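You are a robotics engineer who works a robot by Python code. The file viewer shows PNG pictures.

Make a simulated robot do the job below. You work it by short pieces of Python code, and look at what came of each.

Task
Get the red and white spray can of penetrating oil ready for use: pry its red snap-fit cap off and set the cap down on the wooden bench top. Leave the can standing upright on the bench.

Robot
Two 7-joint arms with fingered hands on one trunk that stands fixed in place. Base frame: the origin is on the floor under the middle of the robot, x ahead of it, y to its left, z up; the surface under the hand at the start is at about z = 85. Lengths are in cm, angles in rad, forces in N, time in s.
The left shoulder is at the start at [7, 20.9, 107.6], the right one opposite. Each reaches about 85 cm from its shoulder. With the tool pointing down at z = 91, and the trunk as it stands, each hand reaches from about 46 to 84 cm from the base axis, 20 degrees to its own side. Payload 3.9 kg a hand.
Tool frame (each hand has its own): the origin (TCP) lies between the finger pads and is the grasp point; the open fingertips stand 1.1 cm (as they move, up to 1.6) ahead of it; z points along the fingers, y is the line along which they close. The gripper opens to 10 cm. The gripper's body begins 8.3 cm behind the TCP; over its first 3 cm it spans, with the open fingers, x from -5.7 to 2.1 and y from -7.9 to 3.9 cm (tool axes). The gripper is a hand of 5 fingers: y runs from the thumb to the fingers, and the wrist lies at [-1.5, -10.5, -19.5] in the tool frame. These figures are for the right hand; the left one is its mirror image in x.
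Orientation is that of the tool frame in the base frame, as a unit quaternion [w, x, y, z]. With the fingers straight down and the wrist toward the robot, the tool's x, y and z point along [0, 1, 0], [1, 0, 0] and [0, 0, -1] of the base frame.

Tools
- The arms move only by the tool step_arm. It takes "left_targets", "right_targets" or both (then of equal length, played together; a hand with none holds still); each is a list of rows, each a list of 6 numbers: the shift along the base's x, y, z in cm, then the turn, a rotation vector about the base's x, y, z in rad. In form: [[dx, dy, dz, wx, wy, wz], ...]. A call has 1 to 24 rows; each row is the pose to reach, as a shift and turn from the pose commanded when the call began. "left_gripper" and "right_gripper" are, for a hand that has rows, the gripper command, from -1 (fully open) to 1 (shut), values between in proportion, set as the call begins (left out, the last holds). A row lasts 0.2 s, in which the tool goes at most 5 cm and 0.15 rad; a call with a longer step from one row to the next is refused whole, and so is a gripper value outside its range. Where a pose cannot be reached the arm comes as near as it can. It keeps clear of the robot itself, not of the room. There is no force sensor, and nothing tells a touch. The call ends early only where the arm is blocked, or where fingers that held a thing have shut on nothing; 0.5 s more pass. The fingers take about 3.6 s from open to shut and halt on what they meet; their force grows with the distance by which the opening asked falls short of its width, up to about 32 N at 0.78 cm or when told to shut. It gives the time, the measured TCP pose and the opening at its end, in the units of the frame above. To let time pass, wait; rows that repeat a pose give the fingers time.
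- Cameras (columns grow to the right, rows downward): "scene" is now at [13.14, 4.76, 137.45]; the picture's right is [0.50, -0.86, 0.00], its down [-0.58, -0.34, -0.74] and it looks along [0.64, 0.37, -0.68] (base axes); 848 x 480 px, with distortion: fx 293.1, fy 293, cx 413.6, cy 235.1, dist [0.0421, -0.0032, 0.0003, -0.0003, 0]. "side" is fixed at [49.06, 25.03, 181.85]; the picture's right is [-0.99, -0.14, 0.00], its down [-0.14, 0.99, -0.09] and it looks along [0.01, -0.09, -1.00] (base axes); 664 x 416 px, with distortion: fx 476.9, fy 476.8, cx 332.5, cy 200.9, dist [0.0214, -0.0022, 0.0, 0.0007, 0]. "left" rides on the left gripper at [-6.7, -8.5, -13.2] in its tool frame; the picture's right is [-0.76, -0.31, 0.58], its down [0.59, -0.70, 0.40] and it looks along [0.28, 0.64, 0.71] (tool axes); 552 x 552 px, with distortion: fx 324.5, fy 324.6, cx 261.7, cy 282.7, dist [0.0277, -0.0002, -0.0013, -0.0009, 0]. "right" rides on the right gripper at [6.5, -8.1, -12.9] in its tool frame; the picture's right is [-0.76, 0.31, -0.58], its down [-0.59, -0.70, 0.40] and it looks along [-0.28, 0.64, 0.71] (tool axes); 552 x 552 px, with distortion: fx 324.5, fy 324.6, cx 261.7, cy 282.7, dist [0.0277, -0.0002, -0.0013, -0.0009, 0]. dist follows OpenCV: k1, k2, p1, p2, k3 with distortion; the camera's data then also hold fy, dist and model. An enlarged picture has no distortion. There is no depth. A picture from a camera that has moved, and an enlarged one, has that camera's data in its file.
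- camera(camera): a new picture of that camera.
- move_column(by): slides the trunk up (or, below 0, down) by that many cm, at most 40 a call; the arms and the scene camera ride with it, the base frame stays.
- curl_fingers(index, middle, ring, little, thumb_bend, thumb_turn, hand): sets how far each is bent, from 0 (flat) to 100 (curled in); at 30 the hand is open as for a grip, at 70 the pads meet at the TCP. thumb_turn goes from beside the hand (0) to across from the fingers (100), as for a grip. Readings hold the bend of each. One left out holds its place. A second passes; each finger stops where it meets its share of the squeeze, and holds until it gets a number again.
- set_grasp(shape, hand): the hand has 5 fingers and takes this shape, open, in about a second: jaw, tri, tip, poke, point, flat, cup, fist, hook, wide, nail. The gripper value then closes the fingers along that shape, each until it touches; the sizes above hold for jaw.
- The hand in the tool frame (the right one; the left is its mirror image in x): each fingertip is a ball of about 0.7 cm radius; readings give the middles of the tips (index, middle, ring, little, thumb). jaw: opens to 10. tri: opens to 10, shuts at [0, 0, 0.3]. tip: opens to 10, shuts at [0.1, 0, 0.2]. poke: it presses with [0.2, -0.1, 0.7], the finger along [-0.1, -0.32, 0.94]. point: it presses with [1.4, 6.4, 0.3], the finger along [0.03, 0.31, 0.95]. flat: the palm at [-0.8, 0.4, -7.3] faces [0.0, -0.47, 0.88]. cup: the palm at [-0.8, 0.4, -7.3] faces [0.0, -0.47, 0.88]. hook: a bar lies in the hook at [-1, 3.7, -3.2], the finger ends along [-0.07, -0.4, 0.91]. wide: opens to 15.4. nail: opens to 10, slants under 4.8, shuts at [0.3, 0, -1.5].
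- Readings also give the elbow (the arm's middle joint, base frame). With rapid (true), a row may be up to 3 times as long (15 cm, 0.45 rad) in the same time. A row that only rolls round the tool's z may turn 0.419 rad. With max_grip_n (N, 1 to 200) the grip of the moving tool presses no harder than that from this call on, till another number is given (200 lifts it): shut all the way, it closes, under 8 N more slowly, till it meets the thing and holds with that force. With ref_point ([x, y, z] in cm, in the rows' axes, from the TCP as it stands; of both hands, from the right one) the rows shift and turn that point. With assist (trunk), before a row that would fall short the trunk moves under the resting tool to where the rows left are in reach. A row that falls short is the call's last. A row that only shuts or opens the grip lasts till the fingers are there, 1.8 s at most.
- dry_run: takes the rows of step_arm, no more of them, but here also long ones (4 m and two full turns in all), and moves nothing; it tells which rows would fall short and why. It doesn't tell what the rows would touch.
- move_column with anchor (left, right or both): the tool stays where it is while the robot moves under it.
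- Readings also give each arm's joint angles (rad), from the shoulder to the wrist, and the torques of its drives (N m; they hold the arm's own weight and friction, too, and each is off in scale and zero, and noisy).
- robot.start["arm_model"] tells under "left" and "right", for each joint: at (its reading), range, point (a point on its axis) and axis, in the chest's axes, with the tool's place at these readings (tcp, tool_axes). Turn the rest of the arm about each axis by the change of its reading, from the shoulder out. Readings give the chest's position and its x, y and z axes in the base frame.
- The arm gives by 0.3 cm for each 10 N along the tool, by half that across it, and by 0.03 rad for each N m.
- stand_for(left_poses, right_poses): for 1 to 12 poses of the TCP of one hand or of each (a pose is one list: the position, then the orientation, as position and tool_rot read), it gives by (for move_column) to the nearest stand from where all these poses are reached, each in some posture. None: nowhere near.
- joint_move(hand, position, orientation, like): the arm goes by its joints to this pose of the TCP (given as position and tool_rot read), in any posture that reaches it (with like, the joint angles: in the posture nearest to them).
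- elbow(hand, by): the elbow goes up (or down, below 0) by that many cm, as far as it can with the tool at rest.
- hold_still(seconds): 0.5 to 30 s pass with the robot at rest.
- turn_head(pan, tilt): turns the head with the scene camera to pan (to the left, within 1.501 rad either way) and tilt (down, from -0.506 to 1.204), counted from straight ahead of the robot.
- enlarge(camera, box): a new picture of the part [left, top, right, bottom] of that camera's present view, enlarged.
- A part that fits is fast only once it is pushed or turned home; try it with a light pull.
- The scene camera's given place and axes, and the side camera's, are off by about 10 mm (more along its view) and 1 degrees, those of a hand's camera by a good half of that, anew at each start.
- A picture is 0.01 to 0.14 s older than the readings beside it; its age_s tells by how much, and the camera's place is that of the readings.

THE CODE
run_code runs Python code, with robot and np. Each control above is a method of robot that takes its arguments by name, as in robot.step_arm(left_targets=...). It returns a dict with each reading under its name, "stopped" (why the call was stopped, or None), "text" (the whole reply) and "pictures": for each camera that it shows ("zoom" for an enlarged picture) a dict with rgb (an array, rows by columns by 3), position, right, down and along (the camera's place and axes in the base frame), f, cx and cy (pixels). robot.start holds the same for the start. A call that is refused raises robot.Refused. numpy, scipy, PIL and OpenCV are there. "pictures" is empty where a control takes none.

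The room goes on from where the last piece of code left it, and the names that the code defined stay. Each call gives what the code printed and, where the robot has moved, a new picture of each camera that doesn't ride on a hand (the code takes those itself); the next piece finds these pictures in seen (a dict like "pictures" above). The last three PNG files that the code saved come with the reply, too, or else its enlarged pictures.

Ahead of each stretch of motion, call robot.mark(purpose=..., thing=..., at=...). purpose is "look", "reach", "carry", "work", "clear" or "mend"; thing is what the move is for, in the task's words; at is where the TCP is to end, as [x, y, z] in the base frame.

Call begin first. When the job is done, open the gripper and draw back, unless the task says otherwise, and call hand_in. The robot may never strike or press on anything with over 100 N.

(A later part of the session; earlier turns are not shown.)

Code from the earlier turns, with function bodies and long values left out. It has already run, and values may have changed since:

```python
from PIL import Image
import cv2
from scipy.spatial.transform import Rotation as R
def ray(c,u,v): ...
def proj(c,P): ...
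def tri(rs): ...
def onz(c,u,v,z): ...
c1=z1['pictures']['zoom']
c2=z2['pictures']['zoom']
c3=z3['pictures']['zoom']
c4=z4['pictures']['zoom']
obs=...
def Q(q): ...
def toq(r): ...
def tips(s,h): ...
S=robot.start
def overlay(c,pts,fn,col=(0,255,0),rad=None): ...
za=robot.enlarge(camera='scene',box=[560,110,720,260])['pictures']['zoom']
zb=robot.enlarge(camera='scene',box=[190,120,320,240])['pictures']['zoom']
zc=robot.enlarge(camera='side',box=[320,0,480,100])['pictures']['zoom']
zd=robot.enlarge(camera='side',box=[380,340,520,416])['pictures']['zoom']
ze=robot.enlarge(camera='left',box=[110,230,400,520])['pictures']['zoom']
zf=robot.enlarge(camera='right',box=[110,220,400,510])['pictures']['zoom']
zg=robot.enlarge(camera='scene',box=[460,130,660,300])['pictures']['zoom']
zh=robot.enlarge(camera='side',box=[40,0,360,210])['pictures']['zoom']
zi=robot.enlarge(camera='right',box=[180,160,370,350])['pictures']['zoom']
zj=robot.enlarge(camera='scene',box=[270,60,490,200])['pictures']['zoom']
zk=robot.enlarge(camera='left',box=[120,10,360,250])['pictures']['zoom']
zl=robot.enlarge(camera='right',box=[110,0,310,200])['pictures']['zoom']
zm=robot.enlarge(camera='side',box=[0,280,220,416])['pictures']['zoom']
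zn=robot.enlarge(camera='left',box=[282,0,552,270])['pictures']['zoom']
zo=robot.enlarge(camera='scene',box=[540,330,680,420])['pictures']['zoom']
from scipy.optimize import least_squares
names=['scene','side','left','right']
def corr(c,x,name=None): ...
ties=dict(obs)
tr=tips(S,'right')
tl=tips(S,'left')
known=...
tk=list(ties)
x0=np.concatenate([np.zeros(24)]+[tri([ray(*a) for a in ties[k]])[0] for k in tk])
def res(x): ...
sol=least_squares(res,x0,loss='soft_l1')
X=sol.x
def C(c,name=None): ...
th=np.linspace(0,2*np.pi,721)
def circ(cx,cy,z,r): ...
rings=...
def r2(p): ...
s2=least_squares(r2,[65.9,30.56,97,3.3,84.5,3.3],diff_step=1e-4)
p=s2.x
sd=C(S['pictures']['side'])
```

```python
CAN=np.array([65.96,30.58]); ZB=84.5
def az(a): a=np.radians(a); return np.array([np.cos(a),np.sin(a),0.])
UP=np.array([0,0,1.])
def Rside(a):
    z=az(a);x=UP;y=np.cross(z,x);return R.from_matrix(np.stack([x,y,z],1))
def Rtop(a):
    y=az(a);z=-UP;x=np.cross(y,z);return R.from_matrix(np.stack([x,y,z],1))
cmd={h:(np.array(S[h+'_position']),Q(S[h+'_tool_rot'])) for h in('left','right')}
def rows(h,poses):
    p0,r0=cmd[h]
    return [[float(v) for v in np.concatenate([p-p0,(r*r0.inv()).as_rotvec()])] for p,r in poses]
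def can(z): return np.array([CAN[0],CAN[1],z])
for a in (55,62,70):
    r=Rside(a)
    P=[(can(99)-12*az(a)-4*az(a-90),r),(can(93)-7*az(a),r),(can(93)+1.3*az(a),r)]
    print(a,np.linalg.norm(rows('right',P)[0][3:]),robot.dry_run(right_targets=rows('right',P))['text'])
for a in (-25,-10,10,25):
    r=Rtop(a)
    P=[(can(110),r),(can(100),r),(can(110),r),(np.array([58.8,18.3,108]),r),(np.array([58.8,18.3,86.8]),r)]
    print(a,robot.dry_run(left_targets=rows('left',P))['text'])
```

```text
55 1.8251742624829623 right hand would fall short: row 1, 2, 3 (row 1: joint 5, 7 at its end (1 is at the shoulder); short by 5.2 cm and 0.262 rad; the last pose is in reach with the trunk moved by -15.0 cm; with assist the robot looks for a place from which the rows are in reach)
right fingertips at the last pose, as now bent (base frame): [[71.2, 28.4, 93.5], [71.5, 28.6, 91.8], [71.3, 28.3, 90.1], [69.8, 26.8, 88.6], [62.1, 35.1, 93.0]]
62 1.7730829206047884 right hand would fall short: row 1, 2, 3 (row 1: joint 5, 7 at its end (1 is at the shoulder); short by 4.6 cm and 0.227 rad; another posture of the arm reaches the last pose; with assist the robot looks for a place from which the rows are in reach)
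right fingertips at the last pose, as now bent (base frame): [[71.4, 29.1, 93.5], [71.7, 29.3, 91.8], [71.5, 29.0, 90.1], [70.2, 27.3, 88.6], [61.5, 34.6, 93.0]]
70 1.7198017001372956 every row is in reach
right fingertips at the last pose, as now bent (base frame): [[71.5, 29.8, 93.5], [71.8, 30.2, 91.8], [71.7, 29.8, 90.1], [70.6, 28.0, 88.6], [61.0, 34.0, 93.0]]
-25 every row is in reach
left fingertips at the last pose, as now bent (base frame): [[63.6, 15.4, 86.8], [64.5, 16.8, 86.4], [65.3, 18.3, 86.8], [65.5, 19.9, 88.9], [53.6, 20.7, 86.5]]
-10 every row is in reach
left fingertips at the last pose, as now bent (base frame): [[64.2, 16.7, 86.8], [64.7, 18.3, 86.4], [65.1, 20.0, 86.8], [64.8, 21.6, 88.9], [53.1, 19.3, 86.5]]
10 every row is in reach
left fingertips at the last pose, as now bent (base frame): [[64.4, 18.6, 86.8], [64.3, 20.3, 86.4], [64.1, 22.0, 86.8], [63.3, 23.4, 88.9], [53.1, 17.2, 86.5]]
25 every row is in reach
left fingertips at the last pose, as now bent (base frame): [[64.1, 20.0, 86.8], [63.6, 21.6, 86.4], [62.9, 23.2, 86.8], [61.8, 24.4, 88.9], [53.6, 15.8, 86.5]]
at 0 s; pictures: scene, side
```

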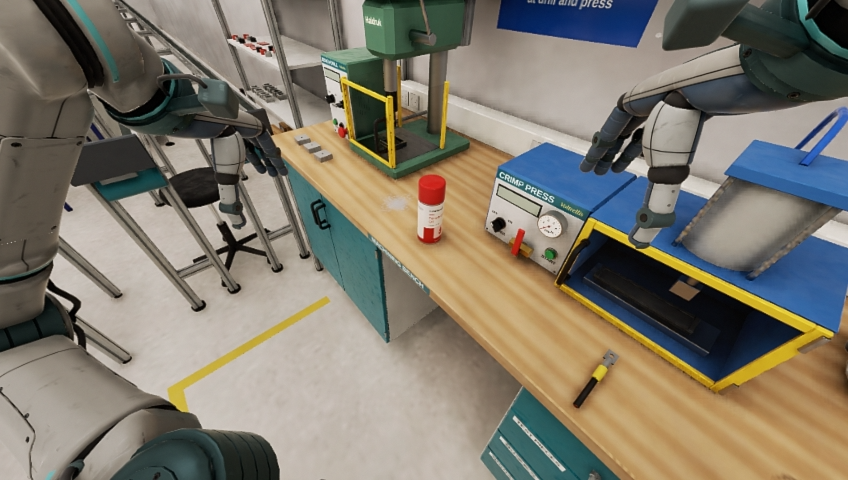

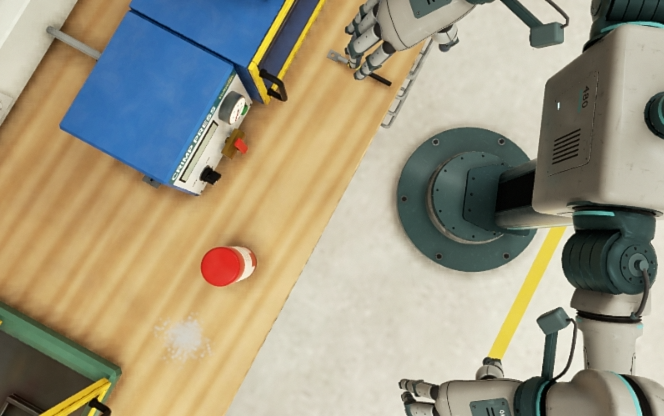

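```python
AM=S['arm_model']
def fk(h,q,chest=np.array(S['chest position'])):
    m=AM[h];Rr=np.eye(3);t=np.zeros(3);pts=[];axs=[]
    for i in range(7):
        a=np.array(m['axis'][i]);a/=np.linalg.norm(a);p=np.array(m['point'][i])
        pts.append(Rr@p+t+chest);axs.append(Rr@a)
        Ri=R.from_rotvec(a*(q[i]-m['at'][i])).as_matrix()
        t=Rr@(p-Ri@p)+t;Rr=Rr@Ri
    P=Rr@np.array(m['tcp'])+t+chest
    Rt=R.from_matrix(Rr@np.array(m['tool_axes']).T)
    J=np.array([np.concatenate([np.cross(a,P-p),a]) for a,p in zip(axs,pts)]).T
    return P,Rt,J,np.array(pts)
def ik(h,q,p,r,chest=np.array(S['chest position'])):
    q=np.array(q,float);rg=np.array(AM[h]['range']);W=np.array([1,1,1,25,25,25.])
    for it in range(200):
        P,Rt,J,_=fk(h,q,chest);e=np.concatenate([p-P,(r*Rt.inv()).as_rotvec()])*W
        if np.linalg.norm(e)<.01:break
        Jw=J*W[:,None]
        for _k in range(3):
            dq=Jw.T@np.linalg.solve(Jw@Jw.T+2*np.eye(6),e)
            bad=((q>=rg[:,1]-1e-6)&(dq>0))|((q<=rg[:,0]+1e-6)&(dq<0))
            if not bad.any():break
            Jw[:,bad]=0
        q=np.clip(q+dq*min(1,.1/np.abs(dq).max()),rg[:,0],rg[:,1])
    return q,np.linalg.norm(e)
def bez(cp,t):
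    cp=[np.array(c,float) for c in cp]
    while len(cp)>1: cp=[a*(1-t)+b*t for a,b in zip(cp,cp[1:])]
    return cp[0]
def ease(t,a=.2):
    v=1/(1-a)
    return v*t*t/(2*a) if t<a else (1-v*(1-t)**2/(2*a) if t>1-a else v*(t-a/2))
def path(p0,r0,cps,r1,n,rot_end=1.0,rot_start=0.0):
    w=(r1*r0.inv()).as_rotvec()
    return [(bez([p0]+cps,ease(i/n)),R.from_rotvec(w*ease(min(1,max(0,(i/n-rot_start)/(rot_end-rot_start)))))*r0) for i in range(1,n+1)]
def sim(h,q,P,every=2,chest=np.array(S['chest position'])):
    for i,(p,r) in enumerate(P):
        q,e=ik(h,q,p,r,chest);_,_,J,pts=fk(h,q,chest)
        if i%every==every-1 or i==len(P)-1: print(i,np.round(p,1),np.round(q,2),round(e,2),'elb',np.round(pts[3],0),'wr',np.round(pts[5],0),'sv',round(np.linalg.svd(J*np.array([1,1,1,25,25,25.])[:,None])[1][-1],1))
    return q
for a in (70,80):
    r=Rside(a);pre=can(93)-7*az(a)
    P=path(*cmd['right'],[np.array([48,6,108.]),pre-10*az(a)+1*UP],r,1)
    P=path(*cmd['right'],[np.array([48,6,110.]),pre-9*az(a)-2*az(a-90)+1*UP,pre],r,19,rot_end=.9)+path(pre,r,[can(93)+1.3*az(a)],r,4)
    print(a);sim('right',S['right_joint angles'],P)
    print(robot.dry_run(right_targets=rows('right',P))['text'])
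for a in (-15,10):
    r=Rtop(a)
    P=path(*cmd['left'],[np.array([60,34,116.]),can(108)],r,12)+[(can(100),r),(can(108),r),(np.array([58.8,18.3,108]),r),(np.array([58.8,18.3,97]),r),(np.array([58.8,18.3,86.8]),r)]
    print(a);sim('left',S['left_joint angles'],P)
```

```text
70
1 [ 43.8   0.7 121.2] [ 2.95  0.47  0.96  1.72 -0.37 -1.28  0.94] 0.0 elb [ 14. -32. 134.] wr [ 35.  -6. 140.] sv 9.9
3 [ 45.5   2.8 117.2] [ 2.93  0.51  0.89  1.87 -0.52 -0.96  1.04] 0.0 elb [ 14. -33. 133.] wr [ 36.  -7. 135.] sv 9.5
5 [ 48.2   5.7 112. ] [ 2.9   0.46  0.76  2.   -0.74 -0.51  1.19] 0.0 elb [ 16. -32. 133.] wr [ 38.  -7. 127.] sv 7.5
7 [ 51.1   8.9 107. ] [ 2.91  0.17  0.55  2.06 -0.87  0.08  1.34] 0.01 elb [ 16. -24. 135.] wr [ 40.  -6. 119.] sv 5.5
9 [ 54.1  12.2 102.3] [ 2.8  -0.15  0.43  2.03 -0.68  0.58  1.27] 0.0 elb [ 19. -15. 133.] wr [ 41.  -4. 111.] sv 7.7
11 [57.1 15.6 98.4] [ 2.58 -0.32  0.41  1.9  -0.5   0.89  1.19] 0.0 elb [ 24. -11. 129.] wr [ 43.  -1. 103.] sv 9.3
13 [59.9 19.  95.3] [ 2.32 -0.4   0.41  1.7  -0.38  1.09  1.14] 0.0 elb [ 28.  -8. 123.] wr [44.  3. 96.] sv 10.2
15 [62.3 22.1 93.5] [ 2.1  -0.4   0.45  1.48 -0.33  1.14  1.05] 0.0 elb [ 31.  -8. 118.] wr [46.  7. 92.] sv 10.6
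17 [63.4 23.8 93. ] [ 2.01 -0.4   0.47  1.37 -0.32  1.1   1.02] 0.0 elb [ 32.  -8. 116.] wr [47.  9. 92.] sv 10.4
19 [64.1 25.5 93. ] [ 1.95 -0.4   0.51  1.28 -0.31  1.05  0.97] 0.0 elb [ 32.  -8. 115.] wr [48. 11. 91.] sv 10.1
21 [65.9 30.3 93. ] [ 1.73 -0.4   0.68  0.97 -0.31  0.88  0.79] 0.0 elb [ 33.  -8. 109.] wr [49. 16. 91.] sv 8.2
22 [66.4 31.8 93. ] [ 1.64 -0.4   0.78  0.85 -0.35  0.81  0.7 ] 0.0 elb [ 33.  -8. 107.] wr [50. 17. 91.] sv 7.1
every row is in reach
right fingertips at the last pose, as now bent (base frame): [[71.5, 29.8, 93.5], [71.8, 30.2, 91.8], [71.7, 29.8, 90.1], [70.6, 28.0, 88.6], [61.0, 34.0, 93.0]]
80
1 [ 43.8   0.7 121.2] [ 2.95  0.47  0.96  1.72 -0.36 -1.29  0.94] 0.0 elb [ 14. -32. 133.] wr [ 35.  -6. 140.] sv 9.9
3 [ 45.7   2.7 117.2] [ 2.9   0.52  0.91  1.85 -0.49 -0.99  1.  ] 0.0 elb [ 15. -33. 133.] wr [ 37.  -7. 135.] sv 9.6
5 [ 48.6   5.5 112. ] [ 2.82  0.51  0.81  1.95 -0.67 -0.58  1.09] 0.0 elb [ 17. -33. 132.] wr [ 39.  -8. 127.] sv 7.9
7 [ 51.9   8.5 107. ] [ 2.73  0.37  0.67  1.98 -0.83 -0.11  1.16] 0.0 elb [ 20. -30. 132.] wr [ 42.  -7. 119.] sv 5.7
9 [ 55.3  11.7 102.3] [ 2.59  0.17  0.55  1.93 -0.81  0.35  1.13] 0.0 elb [ 24. -24. 131.] wr [ 45.  -6. 111.] sv 6.1
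11 [58.6 15.  98.4] [ 2.36  0.05  0.54  1.79 -0.75  0.66  1.06] 0.0 elb [ 29. -21. 126.] wr [ 47.  -3. 103.] sv 7.4
13 [61.5 18.4 95.3] [ 2.1  -0.03  0.58  1.6  -0.74  0.88  1.05] 0.0 elb [ 33. -18. 120.] wr [49.  0. 96.] sv 8.3
15 [63.8 21.7 93.5] [ 1.92 -0.12  0.62  1.38 -0.74  0.94  1.08] 0.0 elb [ 35. -16. 115.] wr [50.  4. 92.] sv 8.5
17 [64.7 23.5 93. ] [ 1.86 -0.17  0.63  1.27 -0.72  0.91  1.09] 0.0 elb [ 35. -14. 113.] wr [51.  6. 92.] sv 8.1
19 [65.  25.2 93. ] [ 1.83 -0.21  0.64  1.19 -0.69  0.87  1.1 ] 0.0 elb [ 35. -13. 112.] wr [51.  8. 91.] sv 7.8
21 [65.9 30.3 93. ] [ 1.71 -0.35  0.66  0.93 -0.62  0.74  1.11] 0.0 elb [ 34.  -9. 109.] wr [52. 13. 91.] sv 6.3
22 [66.2 31.9 93. ] [ 1.66 -0.4   0.66  0.82 -0.61  0.68  1.12] 0.01 elb [ 33.  -8. 108.] wr [52. 14. 91.] sv 5.5
every row is in reach
right fingertips at the last pose, as now bent (base frame): [[71.5, 30.8, 93.5], [71.8, 31.2, 91.8], [71.7, 30.8, 90.1], [71.0, 28.8, 88.6], [60.5, 33.1, 93.0]]
-15
1 [ 36.   38.2 116.3] [ 1.85  1.57  2.28  2.08 -0.45 -2.68  1.91] 0.01 elb [  9.  50. 110.] wr [ 26.  36. 136.] sv 3.6
3 [ 46.   36.2 115.5] [ 1.71  1.33  2.27  1.87 -0.83 -2.4   1.56] 0.0 elb [ 16.  48. 111.] wr [ 35.  35. 135.] sv 6.4
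5 [ 54.3  34.4 114.1] [ 1.61  1.11  2.31  1.64 -1.07 -2.23  1.27] 0.0 elb [ 22.  46. 110.] wr [ 44.  35. 134.] sv 8.4
7 [ 60.5  32.7 112. ] [ 1.55  0.93  2.34  1.43 -1.23 -2.09  0.99] 0.0 elb [ 26.  43. 109.] wr [ 50.  35. 132.] sv 9.4
9 [ 64.8  31.2 109.3] [ 1.5   0.81  2.37  1.26 -1.32 -1.97  0.74] 0.01 elb [ 29.  40. 108.] wr [ 55.  35. 129.] sv 9.1
11 [ 66.   30.6 108. ] [ 1.48  0.78  2.38  1.21 -1.34 -1.93  0.64] 0.01 elb [ 29.  40. 108.] wr [ 56.  35. 127.] sv 8.8
13 [ 66.   30.6 108. ] [ 1.48  0.77  2.38  1.21 -1.34 -1.93  0.64] 0.01 elb [ 29.  40. 108.] wr [ 56.  35. 127.] sv 8.8
15 [58.8 18.3 97. ] [ 1.19  0.91  2.29  1.83 -1.48 -1.75  1.03] 0.0 elb [ 26.  42. 102.] wr [ 49.  22. 116.] sv 10.0
16 [58.8 18.3 86.8] [ 0.97  0.95  2.26  1.87 -1.72 -1.49  0.94] 0.0 elb [23. 43. 99.] wr [ 49.  22. 106.] sv 10.1
10
1 [ 36.   38.2 116.3] [ 1.82  1.56  2.31  2.09 -0.42 -2.74  1.99] 0.01 elb [  9.  50. 110.] wr [ 26.  35. 136.] sv 3.1
3 [ 46.   36.2 115.5] [ 1.68  1.29  2.31  1.88 -0.8  -2.55  1.79] 0.0 elb [ 17.  48. 111.] wr [ 36.  34. 135.] sv 5.6
5 [ 54.3  34.4 114.1] [ 1.57  1.05  2.36  1.67 -1.09 -2.43  1.59] 0.0 elb [ 23.  45. 110.] wr [ 44.  33. 134.] sv 7.7
7 [ 60.5  32.7 112. ] [ 1.51  0.87  2.39  1.48 -1.33 -2.3   1.39] 0.01 elb [ 27.  42. 108.] wr [ 50.  32. 132.] sv 9.4
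9 [ 64.8  31.2 109.3] [ 1.47  0.76  2.4   1.35 -1.5  -2.15  1.22] 0.0 elb [ 29.  39. 107.] wr [ 54.  31. 129.] sv 10.0
11 [ 66.   30.6 108. ] [ 1.45  0.73  2.4   1.32 -1.55 -2.09  1.17] 0.0 elb [ 30.  39. 107.] wr [ 55.  30. 127.] sv 9.8
13 [ 66.   30.6 108. ] [ 1.45  0.73  2.41  1.32 -1.55 -2.09  1.17] 0.0 elb [ 30.  39. 107.] wr [ 55.  30. 127.] sv 9.8
15 [58.8 18.3 97. ] [ 1.19  0.81  2.28  1.86 -1.57 -2.09  1.64] 0.0 elb [ 28.  40. 101.] wr [ 48.  18. 116.] sv 9.1
16 [58.8 18.3 86.8] [ 0.98  0.86  2.23  1.91 -1.85 -1.83  1.56] 0.0 elb [25. 41. 97.] wr [ 48.  18. 106.] sv 9.7
at 0 s; pictures: scene, side
```

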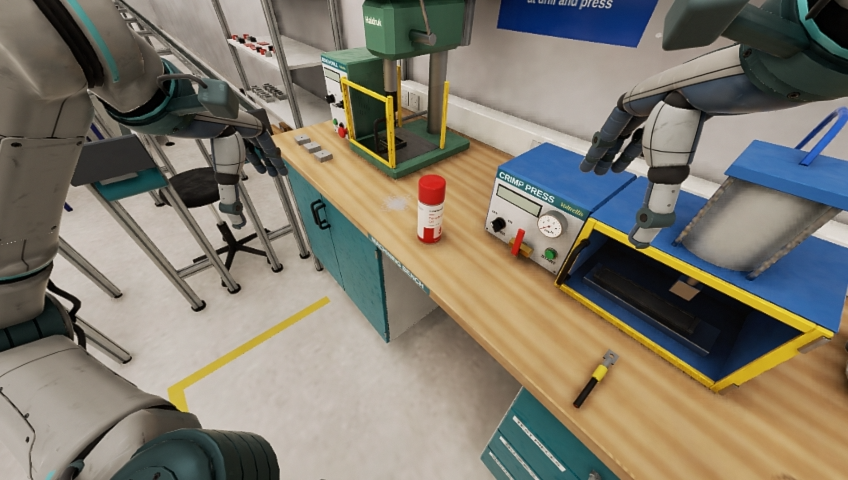

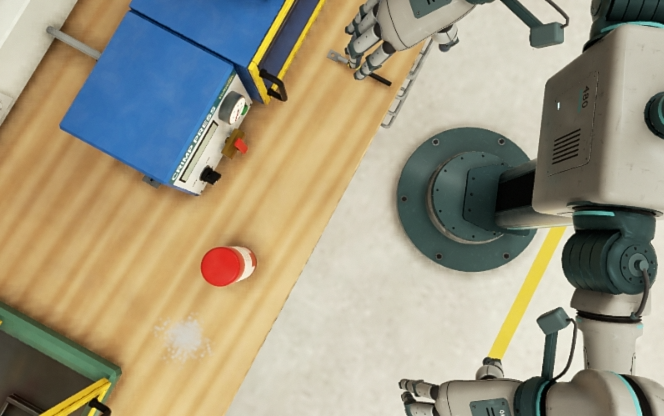

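```python
last=S
def go(left=None,right=None,**kw):
    global last
    a={}
    if left is not None:a['left_targets']=rows('left',left)
    if right is not None:a['right_targets']=rows('right',right)
    r=robot.step_arm(**a,**kw)
    if left is not None: cmd['left']=left[-1]
    if right is not None: cmd['right']=right[-1]
    last=r;report(r);return r
def report(r):
    print('t',r['time_s'],'stopped',r['stopped'],'chest',r.get('chest position'))
    for h in('left','right'):
        print(h,r[h+'_position'],'err',np.array(r[h+'_position'])-cmd[h][0],(Q(r[h+'_tool_rot'])*cmd[h][1].inv()).as_rotvec(),'gap',r[h+'_finger_gap'],'bend',r[h+'_bend'])
        print('   q',r[h+'_joint angles'],'tau',r[h+'_joint torques'],'elbow',r[h+'_elbow'])
AR=75;AL=-15
rR=Rside(AR);rL=Rtop(AL)
preR=can(93)-7*az(AR)-0.5*az(AR-90)
offL=-rL.apply([.35,0,0])
preL=can(107)+offL
PR=path(*cmd['right'],[np.array([47,6,110.]),preR-9*az(AR)-3*az(AR-90)+1*UP,preR],rR,19,rot_end=.9)
PL=path(*cmd['left'],[np.array([62,33,117.]),preL],rL,19)
d=robot.dry_run(left_targets=rows('left',PL),right_targets=rows('right',PR));print(d['text'])
if 'every row is in reach' in d['text']:
    robot.mark(purpose='reach',thing='spray can and its red cap',at=[float(v) for v in can(93)+1.2*az(AR)])
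    r=go(PL,PR)
    print(r['text'],r['pictures'].keys())
    pl=robot.camera(camera='left')['pictures']['left'];pr=robot.camera(camera='right')['pictures']['right']
    def drawcan(c,name,fn,extra=None):
        c=C(c,name);im=np.ascontiguousarray(c['rgb'].copy())
        for z,rad in((97.8,3.3),(84.5,3.17),(102.1,3.0)):
            cv2.polylines(im,[np.round(proj(c,circ(CAN[0],CAN[1],z,rad))).astype(np.int32)],True,(0,255,0),1)
        Image.fromarray(im).save(fn)
    drawcan(pl,'left','a.png');drawcan(pr,'right','b.png')
```

```text
every row is in reach
left fingertips at the last pose, as now bent (base frame): [[71.1, 28.2, 107.0], [71.7, 29.8, 106.6], [72.3, 31.4, 107.0], [72.2, 33.0, 109.1], [60.3, 31.7, 106.7]]
right fingertips at the last pose, as now bent (base frame): [[68.9, 22.4, 93.5], [69.2, 22.8, 91.8], [69.1, 22.4, 90.1], [68.2, 20.5, 88.6], [58.1, 25.7, 93.0]]
t 4.4 stopped None chest [0.05, 0.04, 107.52]
left [65.84, 30.21, 106.94] err [-0.029 -0.032 -0.06 ] [ 0.     0.003 -0.002] gap 9.98 bend [30.0, 30.0, 30.0, 30.0, 30.0, 98.0]
   q [1.58, 0.857, 2.147, 1.239, -1.258, -1.782, 0.611] tau [14.51, -0.55, 5.9, 2.01, -0.04, 0.35, -0.06] elbow [27.66, 41.11, 109.44]
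right [63.59, 23.95, 92.91] err [-0.075  0.002 -0.09 ] [ 0.005  0.002 -0.002] gap 9.96 bend [30.0, 30.0, 30.0, 30.0, 30.0, 98.0]
   q [1.861, -0.187, 0.67, 1.33, -0.571, 1.002, 0.908] tau [16.74, 2.12, 5.28, -5.09, -0.28, 0.78, -0.02] elbow [34.44, -13.48, 113.46]
time_s: 4.4
left_position: [65.84, 30.21, 106.94]
left_tool_rot: [-0.001, 0.794, 0.608, -0.001]
left_finger_gap: 9.98
left_shape: jaw
left_bend: [30.0, 30.0, 30.0, 30.0, 30.0, 98.0]
left_fingertips: [[-0.59, 5.51, -0.1], [1.08, 5.73, 0.33], [2.72, 5.79, -0.09], [4.27, 5.4, -2.07], [0.01, -5.72, 0.38]]
left_joint angles: [1.58, 0.857, 2.147, 1.239, -1.258, -1.782, 0.611]
left_joint torques: [14.51, -0.55, 5.9, 2.01, -0.04, 0.35, -0.06]
left_elbow: [27.66, 41.11, 109.44]
right_position: [63.59, 23.95, 92.91]
right_tool_rot: [-0.432, 0.561, 0.428, 0.562]
right_finger_gap: 9.96
right_shape: jaw
right_bend: [30.0, 30.0, 30.0, 30.0, 30.0, 98.0]
right_fingertips: [[0.65, 5.55, 0.05], [-1.08, 5.73, 0.38], [-2.82, 5.73, 0.05], [-4.29, 5.39, -2.11], [0.0, -5.84, 0.31]]
right_joint angles: [1.861, -0.187, 0.67, 1.33, -0.571, 1.002, 0.908]
right_joint torques: [16.74, 2.12, 5.28, -5.09, -0.28, 0.78, -0.02]
right_elbow: [34.44, -13.48, 113.46]
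left joints allow a turn about the tool's z of: [0.873, -1.92]
right joints allow a turn about the tool's z of: [2.269, -1.222]
trunk travel left (down, up): [-71.7, 12.3]
chest position: [0.05, 0.04, 107.52]
chest axes: [[1.0, 0.0, 0.0001], [0.0, 1.0, 0.0001], [-0.0001, -0.0001, 1.0]]
head pan, tilt: [0.529, 0.744] dict_keys([])
at 4 s; pictures: scene, side, a.png, b.png
```

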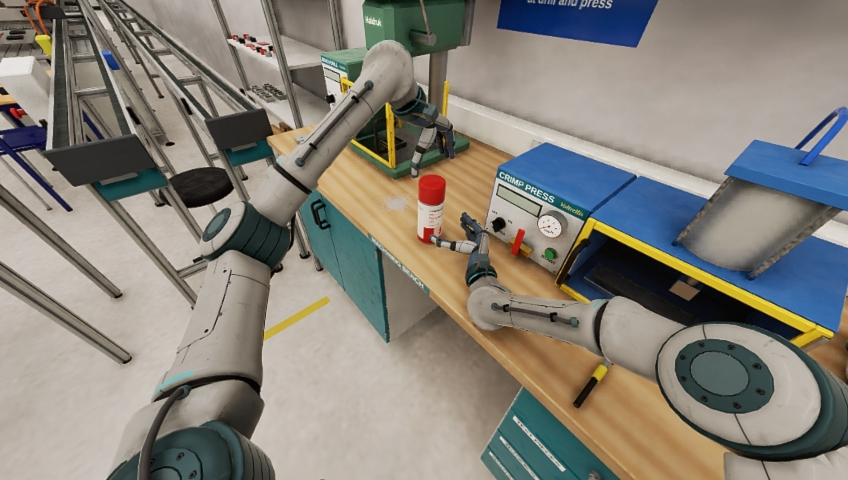

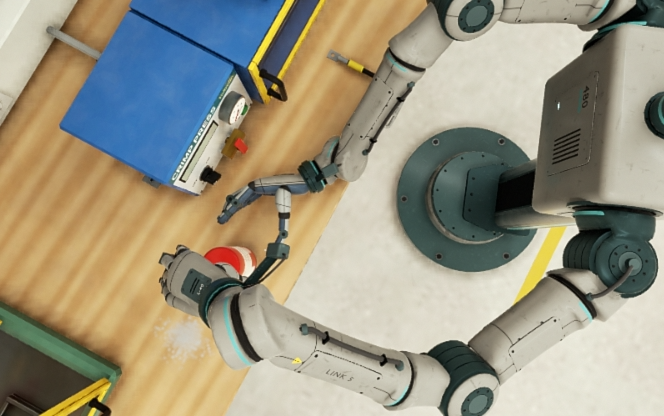

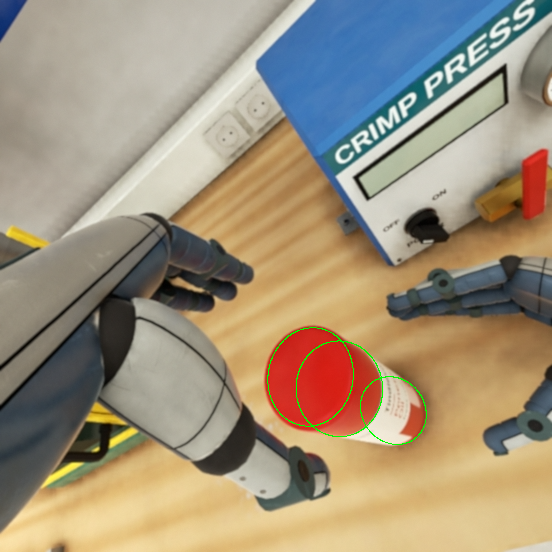

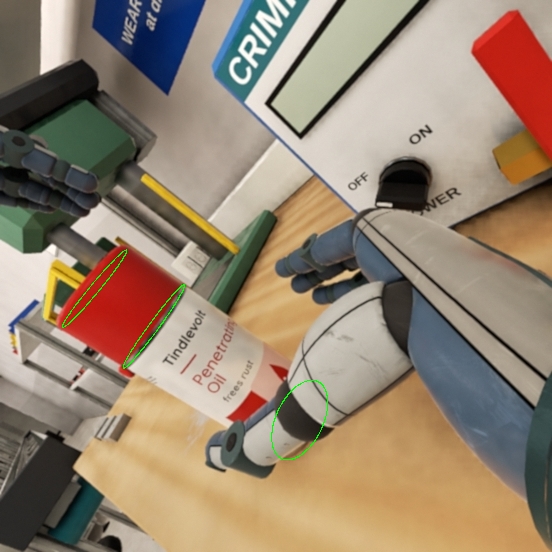

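```python
gR=can(93.2)+0.9*az(AR)
robot.mark(purpose='reach',thing='spray can body',at=[float(v) for v in gR])
r=go(path(*cmd['left'],[can(103.5)+offL],rL,6),path(*cmd['right'],[can(93.2)-3*az(AR),gR],rR,6),right_gripper=-0.75)
r=go(path(*cmd['left'],[can(100)+offL],rL,7),[cmd['right']]*7,right_gripper=1,left_gripper=-0.75)
print(r['right_fingertips'],r['left_fingertips'])
def look():
    global pl,pr,zs
    pl=robot.camera(camera='left')['pictures']['left'];pr=robot.camera(camera='right')['pictures']['right']
    zs=robot.enlarge(camera='scene',box=[370,135,500,265])['pictures']['zoom']
    drawcan(pl,'left','a.png');drawcan(pr,'right','b.png');drawcan(zs,'scene','c.png')
look()
```

```text
t 6.1 stopped None chest [0.0, 0.05, 107.68]
left [65.99, 30.18, 103.59] err [ 0.121 -0.062  0.09 ] [-0.001  0.004 -0.002] gap 9.98 bend [30.0, 30.0, 30.0, 30.0, 30.0, 98.0]
   q [1.506, 0.899, 2.138, 1.302, -1.297, -1.695, 0.59] tau [14.63, -0.22, 6.42, 1.88, -0.04, 0.42, -0.06] elbow [27.03, 41.63, 108.09]
right [66.0, 31.44, 93.15] err [-0.193 -0.009 -0.05 ] [0.006 0.004 0.   ] gap 8.84 bend [35.0, 35.0, 35.0, 35.0, 35.0, 98.0]
   q [1.573, -0.3, 0.93, 0.876, -0.565, 0.714, 0.747] tau [18.03, 0.08, 5.47, -3.55, -0.27, 0.84, -0.09] elbow [34.03, -10.07, 105.48]
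t 7.9 stopped None chest [0.01, 0.05, 107.68]
left [65.8, 30.19, 100.09] err [-0.069 -0.052  0.09 ] [ 0.     0.003 -0.002] gap 8.81 bend [35.0, 35.0, 35.0, 36.0, 35.0, 98.0]
   q [1.443, 0.944, 2.108, 1.365, -1.332, -1.595, 0.569] tau [14.08, 0.87, 6.8, 1.96, -0.06, 0.4, 0.01] elbow [26.0, 42.78, 106.6]
right [66.02, 31.42, 93.16] err [-0.173 -0.029 -0.04 ] [ 0.005 -0.002  0.002] gap 5.29 bend [50.0, 51.0, 50.0, 50.0, 48.0, 100.0]
   q [1.573, -0.3, 0.929, 0.876, -0.567, 0.716, 0.747] tau [17.07, -0.34, 5.67, -3.56, -0.27, 0.84, 0.0] elbow [34.03, -10.07, 105.48]
[[0.53, 3.32, 0.38], [-1.08, 2.99, 0.24], [-2.76, 3.33, -0.04], [-4.3, 3.51, -1.32], [0.02, -3.77, 0.27]] [[-0.68, 4.99, 0.24], [1.1, 5.12, 0.35], [2.7, 5.1, 0.06], [4.34, 4.92, -1.8], [-0.02, -5.17, 0.24]]
at 8 s; pictures: scene, side, a.png, b.png, c.png
```

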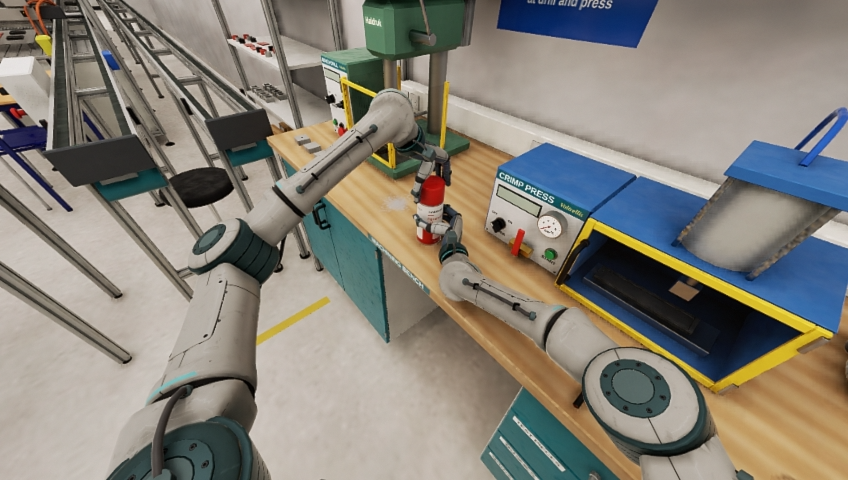

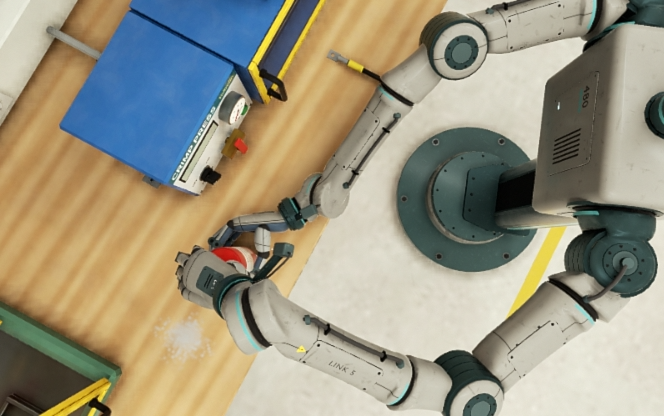

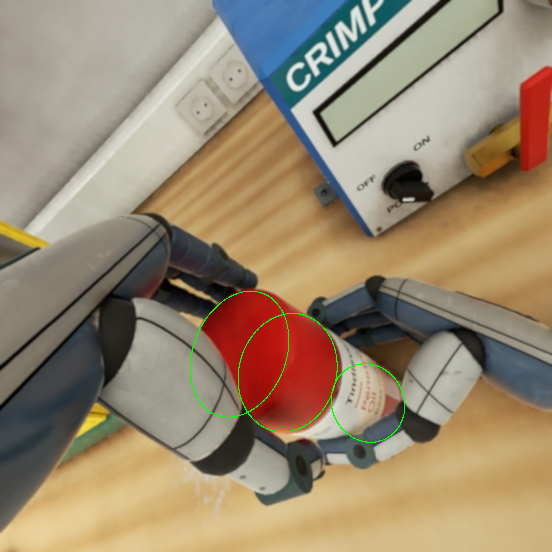

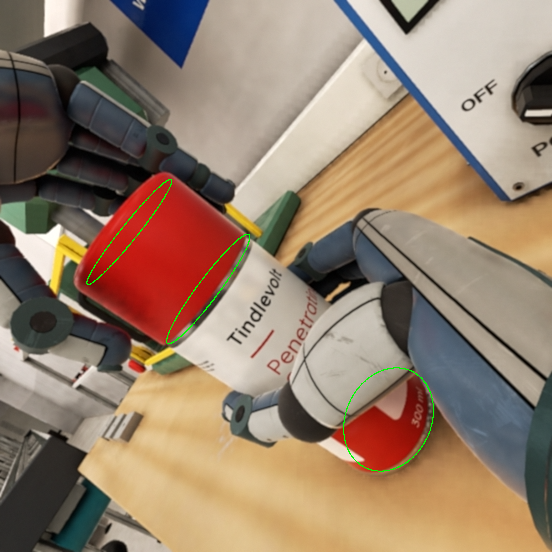

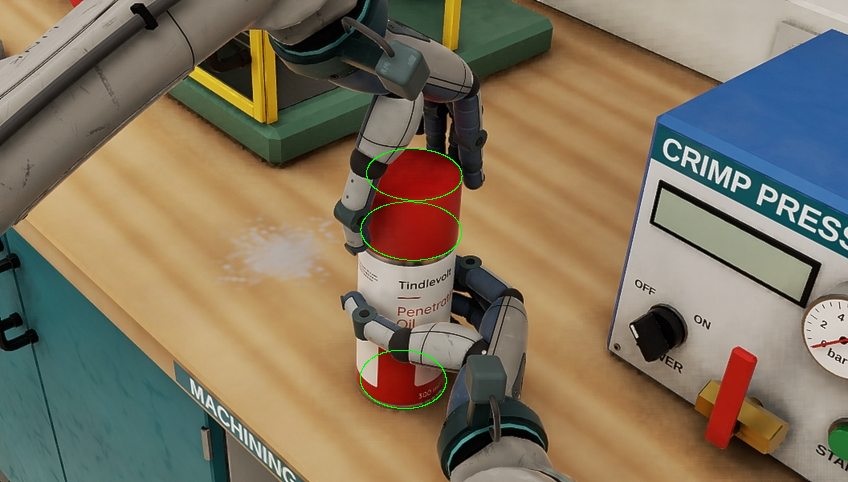

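```python
gL=can(100)+offL-0.1*az(AL)
robot.mark(purpose='reach',thing='red cap',at=[float(v) for v in gL])
r=go([(gL,rL)]*5,left_gripper=1)
print(r['right_fingertips'],r['left_fingertips'])
base=r
look()
```

```text
t 9.4 stopped None chest [0.01, 0.06, 107.67]
left [65.74, 30.28, 99.97] err [-0.033  0.012 -0.03 ] [-0.001  0.004 -0.002] gap 6.06 bend [48.0, 48.0, 50.0, 47.0, 44.0, 99.0]
   q [1.442, 0.949, 2.107, 1.372, -1.33, -1.593, 0.571] tau [13.79, 1.44, 7.02, 2.06, -0.06, 0.36, 0.03] elbow [26.0, 42.72, 106.79]
right [66.01, 31.4, 93.16] err [-0.183 -0.049 -0.04 ] [ 0.007 -0.002  0.   ] gap 4.73 bend [49.0, 51.0, 50.0, 44.0, 50.0, 100.0]
   q [1.573, -0.3, 0.929, 0.876, -0.569, 0.719, 0.749] tau [17.6, 0.44, 5.74, -4.49, -0.22, 0.87, 0.02] elbow [34.03, -10.07, 105.48]
[[0.53, 3.32, 0.38], [-1.07, 3.14, 0.3], [-2.86, 3.28, -0.02], [-4.27, 4.13, -1.51], [0.11, -3.72, 0.35]] [[-0.65, 3.54, 0.33], [1.09, 3.46, 0.38], [2.74, 3.13, 0.1], [4.27, 3.88, -1.43], [-0.02, -3.96, 0.28]]
at 9 s; pictures: scene, side, a.png, b.png, c.png
```

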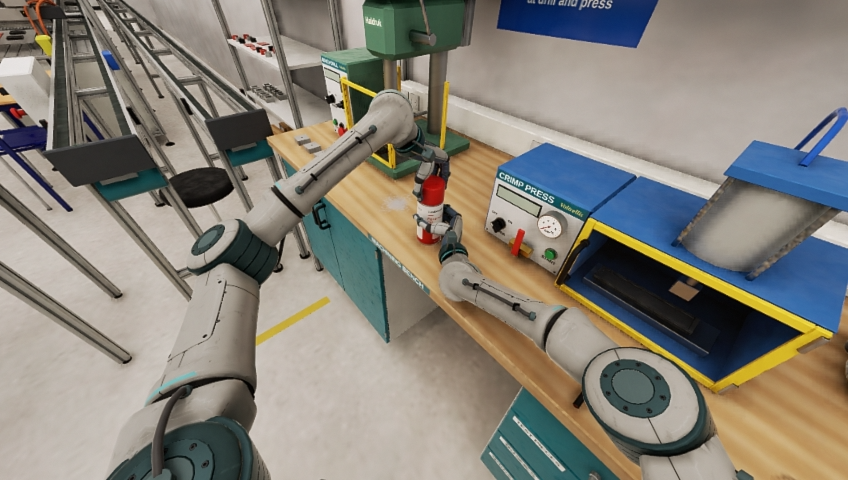

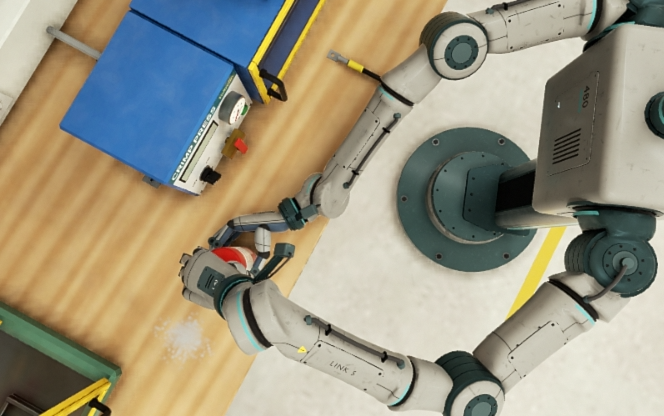

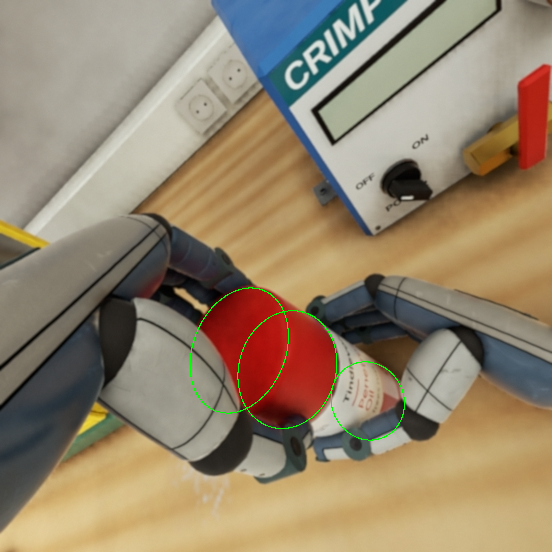

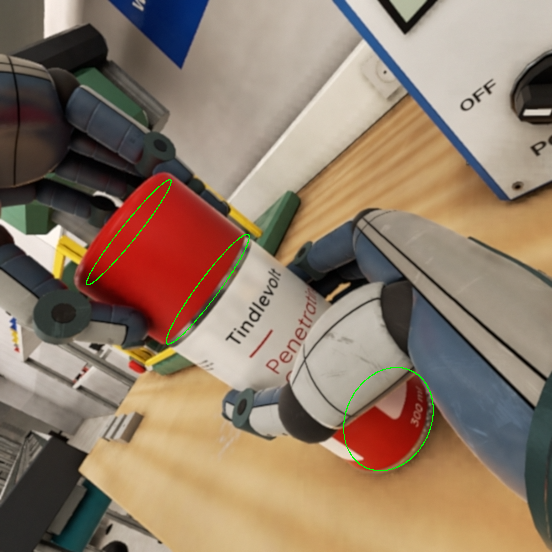

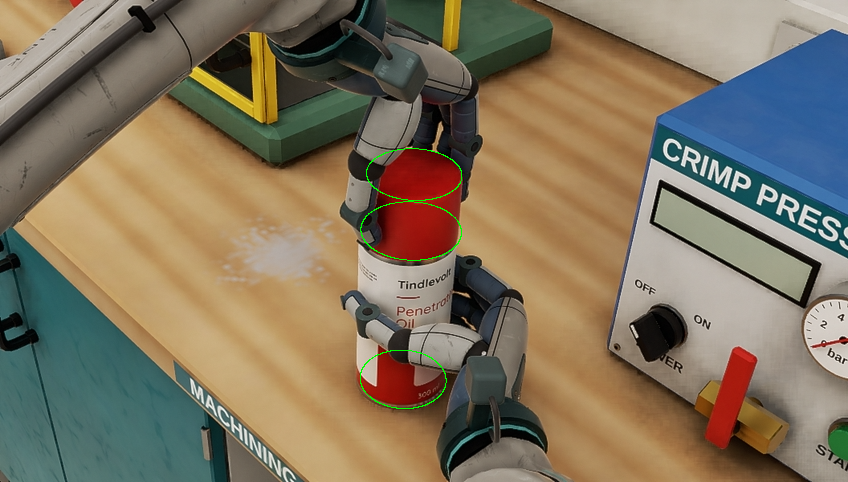

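```python
piv=can(97.7)-3.4*az(AL); axp=np.cross(az(AL),UP)
def pry(a,l):
    Rr=R.from_rotvec(axp*a);return (piv+Rr.apply(gL-piv)+l*UP,Rr*rL)
def wrench(r,h):
    _,_,J,_=fk(h,r[h+'_joint angles']);J=J.copy();J[:3]/=100
    dt=np.array(r[h+'_joint torques'])-np.array(base[h+'_joint torques'])
    w=np.array([1,1,2,2,10,10,10.])
    return np.linalg.lstsq(J.T*w[:,None],dt*w,rcond=None)[0]
robot.mark(purpose='work',thing='red cap',at=[float(v) for v in pry(.15,.5)[0]])
r=go([pry(.15*i/7,.5*i/7) for i in range(1,8)])
print(r['right_fingertips'],r['left_fingertips'])
print(wrench(r,'left'),wrench(r,'right'))
look()
```

```text
t 11.2 stopped None chest [0.05, 0.04, 107.53]
left [65.28, 30.51, 100.43] err [-0.125  0.144 -0.537] [ 0.014  0.035 -0.001] gap 4.99 bend [48.0, 48.0, 53.0, 54.0, 50.0, 99.0]
   q [1.422, 1.061, 2.084, 1.504, -1.381, -1.415, 0.546] tau [17.7, 0.05, 11.03, 1.57, -0.29, 2.07, 0.12] elbow [23.29, 44.8, 106.33]
right [66.39, 31.28, 93.61] err [ 0.197 -0.169  0.41 ] [ 0.001 -0.02  -0.001] gap 4.7 bend [50.0, 50.0, 48.0, 44.0, 50.0, 100.0]
   q [1.58, -0.3, 0.925, 0.874, -0.576, 0.724, 0.744] tau [12.73, -2.59, 4.19, 0.1, 0.16, -0.44, 0.18] elbow [34.03, -10.07, 105.48]
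[[0.89, 3.3, 0.43], [-1.05, 3.24, 0.43], [-2.72, 3.56, 0.02], [-4.29, 4.22, -1.54], [-0.29, -3.62, 0.42]] [[-0.72, 3.49, 0.35], [1.09, 3.46, 0.38], [2.65, 2.82, 0.05], [4.31, 3.02, -1.22], [-0.1, -3.82, 0.34]]
[ 9.261  0.053  7.603 -0.318  0.449 -0.406] [-9.46  -2.751 -4.948 -0.148  0.806 -0.44 ]
at 11 s; pictures: scene, side, a.png, b.png, c.png
```

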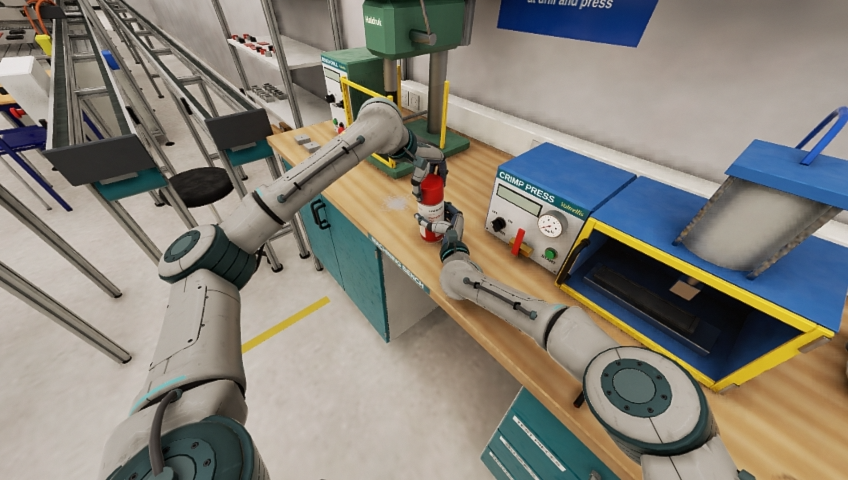

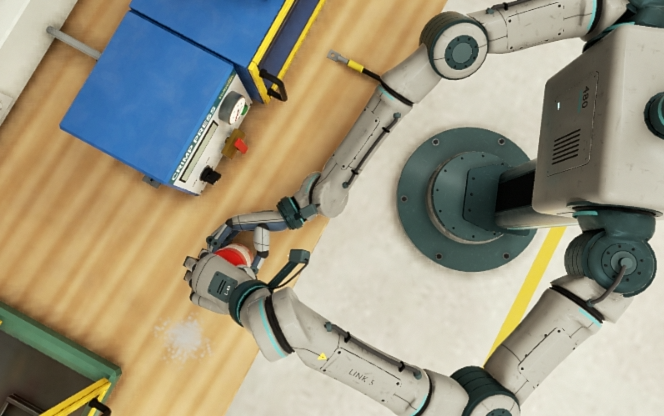

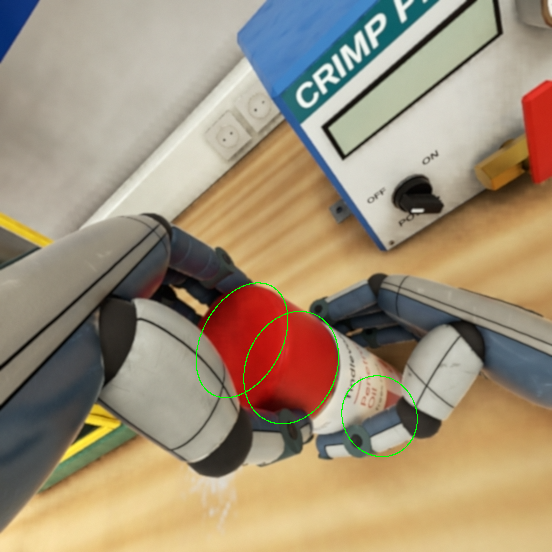

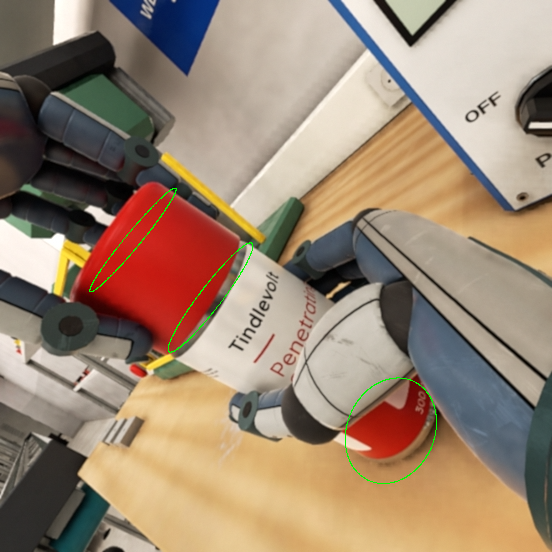

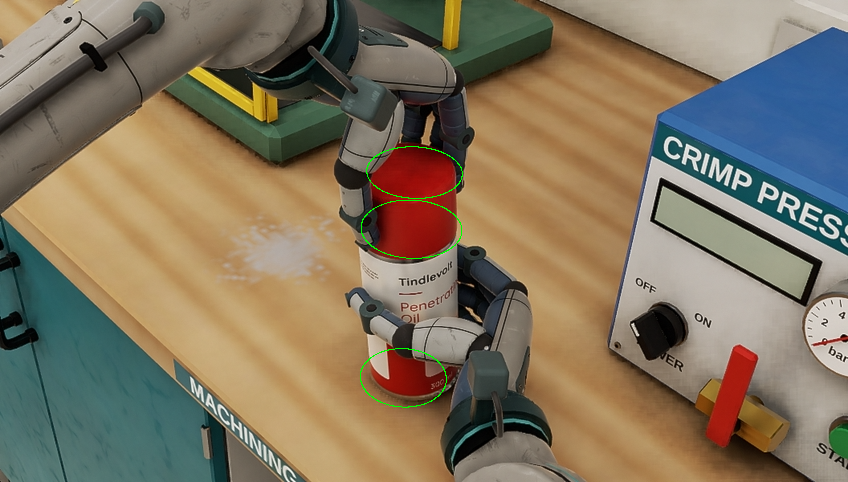

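```python
zr=robot.enlarge(camera='right',box=[50,140,320,410])['pictures']['zoom']
zl2=robot.enlarge(camera='left',box=[180,240,430,490])['pictures']['zoom']
```

```text
at 11 s; pictures: 053_zoom.png, 054_zoom.png
```

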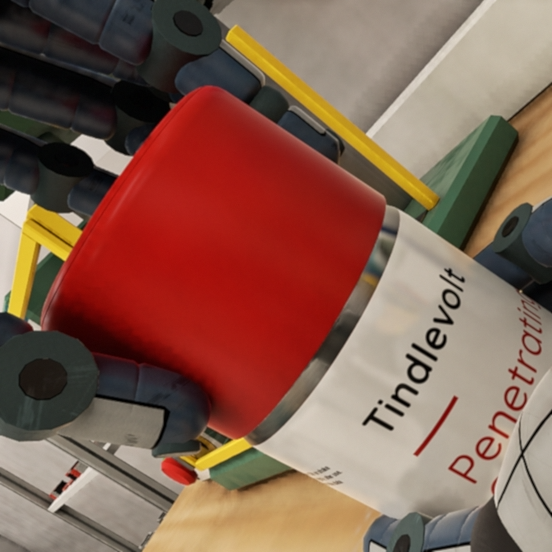

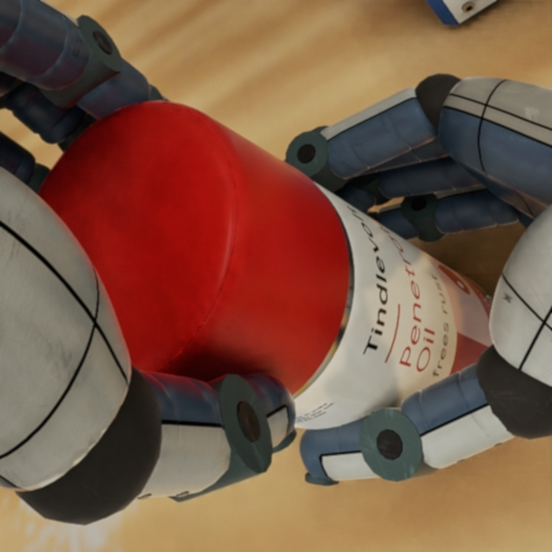

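```python
robot.mark(purpose='work',thing='red cap',at=[float(v) for v in pry(.21,1.4)[0]])
r=go([pry(.15+.06*i/6,.5+.9*i/6) for i in range(1,7)],[(gR-UP*.25*i/6,rR) for i in range(1,7)])
print(r['right_fingertips'],r['left_fingertips'])
print(wrench(r,'left'),wrench(r,'right'))
look()
```

```text
t 13.6 stopped None chest [-0.16, -0.12, 107.5]
left [65.24, 30.2, 102.08] err [ 0.    -0.211  0.043] [ 0.003 -0.001 -0.   ] gap 4.9 bend [48.0, 47.0, 53.0, 54.0, 50.0, 99.0]
   q [1.407, 1.112, 2.103, 1.569, -1.419, -1.309, 0.532] tau [12.47, 1.04, 7.42, 1.08, -0.12, 0.57, 0.01] elbow [22.23, 45.62, 106.67]
right [65.92, 31.46, 93.09] err [-0.273  0.011  0.14 ] [ 0.009 -0.002  0.002] gap 4.65 bend [49.0, 51.0, 50.0, 44.0, 51.0, 99.0]
   q [1.574, -0.3, 0.929, 0.88, -0.567, 0.721, 0.749] tau [13.94, 2.01, 3.6, -3.59, 0.17, 0.13, -0.17] elbow [33.86, -9.89, 105.65]
[[0.41, 3.34, 0.42], [-1.11, 3.1, 0.31], [-2.75, 3.12, 0.01], [-4.29, 4.22, -1.54], [0.27, -3.62, 0.45]] [[-0.72, 3.49, 0.35], [1.09, 3.46, 0.38], [2.65, 2.82, 0.05], [4.31, 3.02, -1.22], [-0.12, -3.61, 0.4]]
[ 4.833  1.481  0.349 -0.295  0.564 -0.46 ] [ 1.048 -1.864 -6.01  -0.015 -0.014  0.265]
at 14 s; pictures: scene, side, a.png, b.png, c.png
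```

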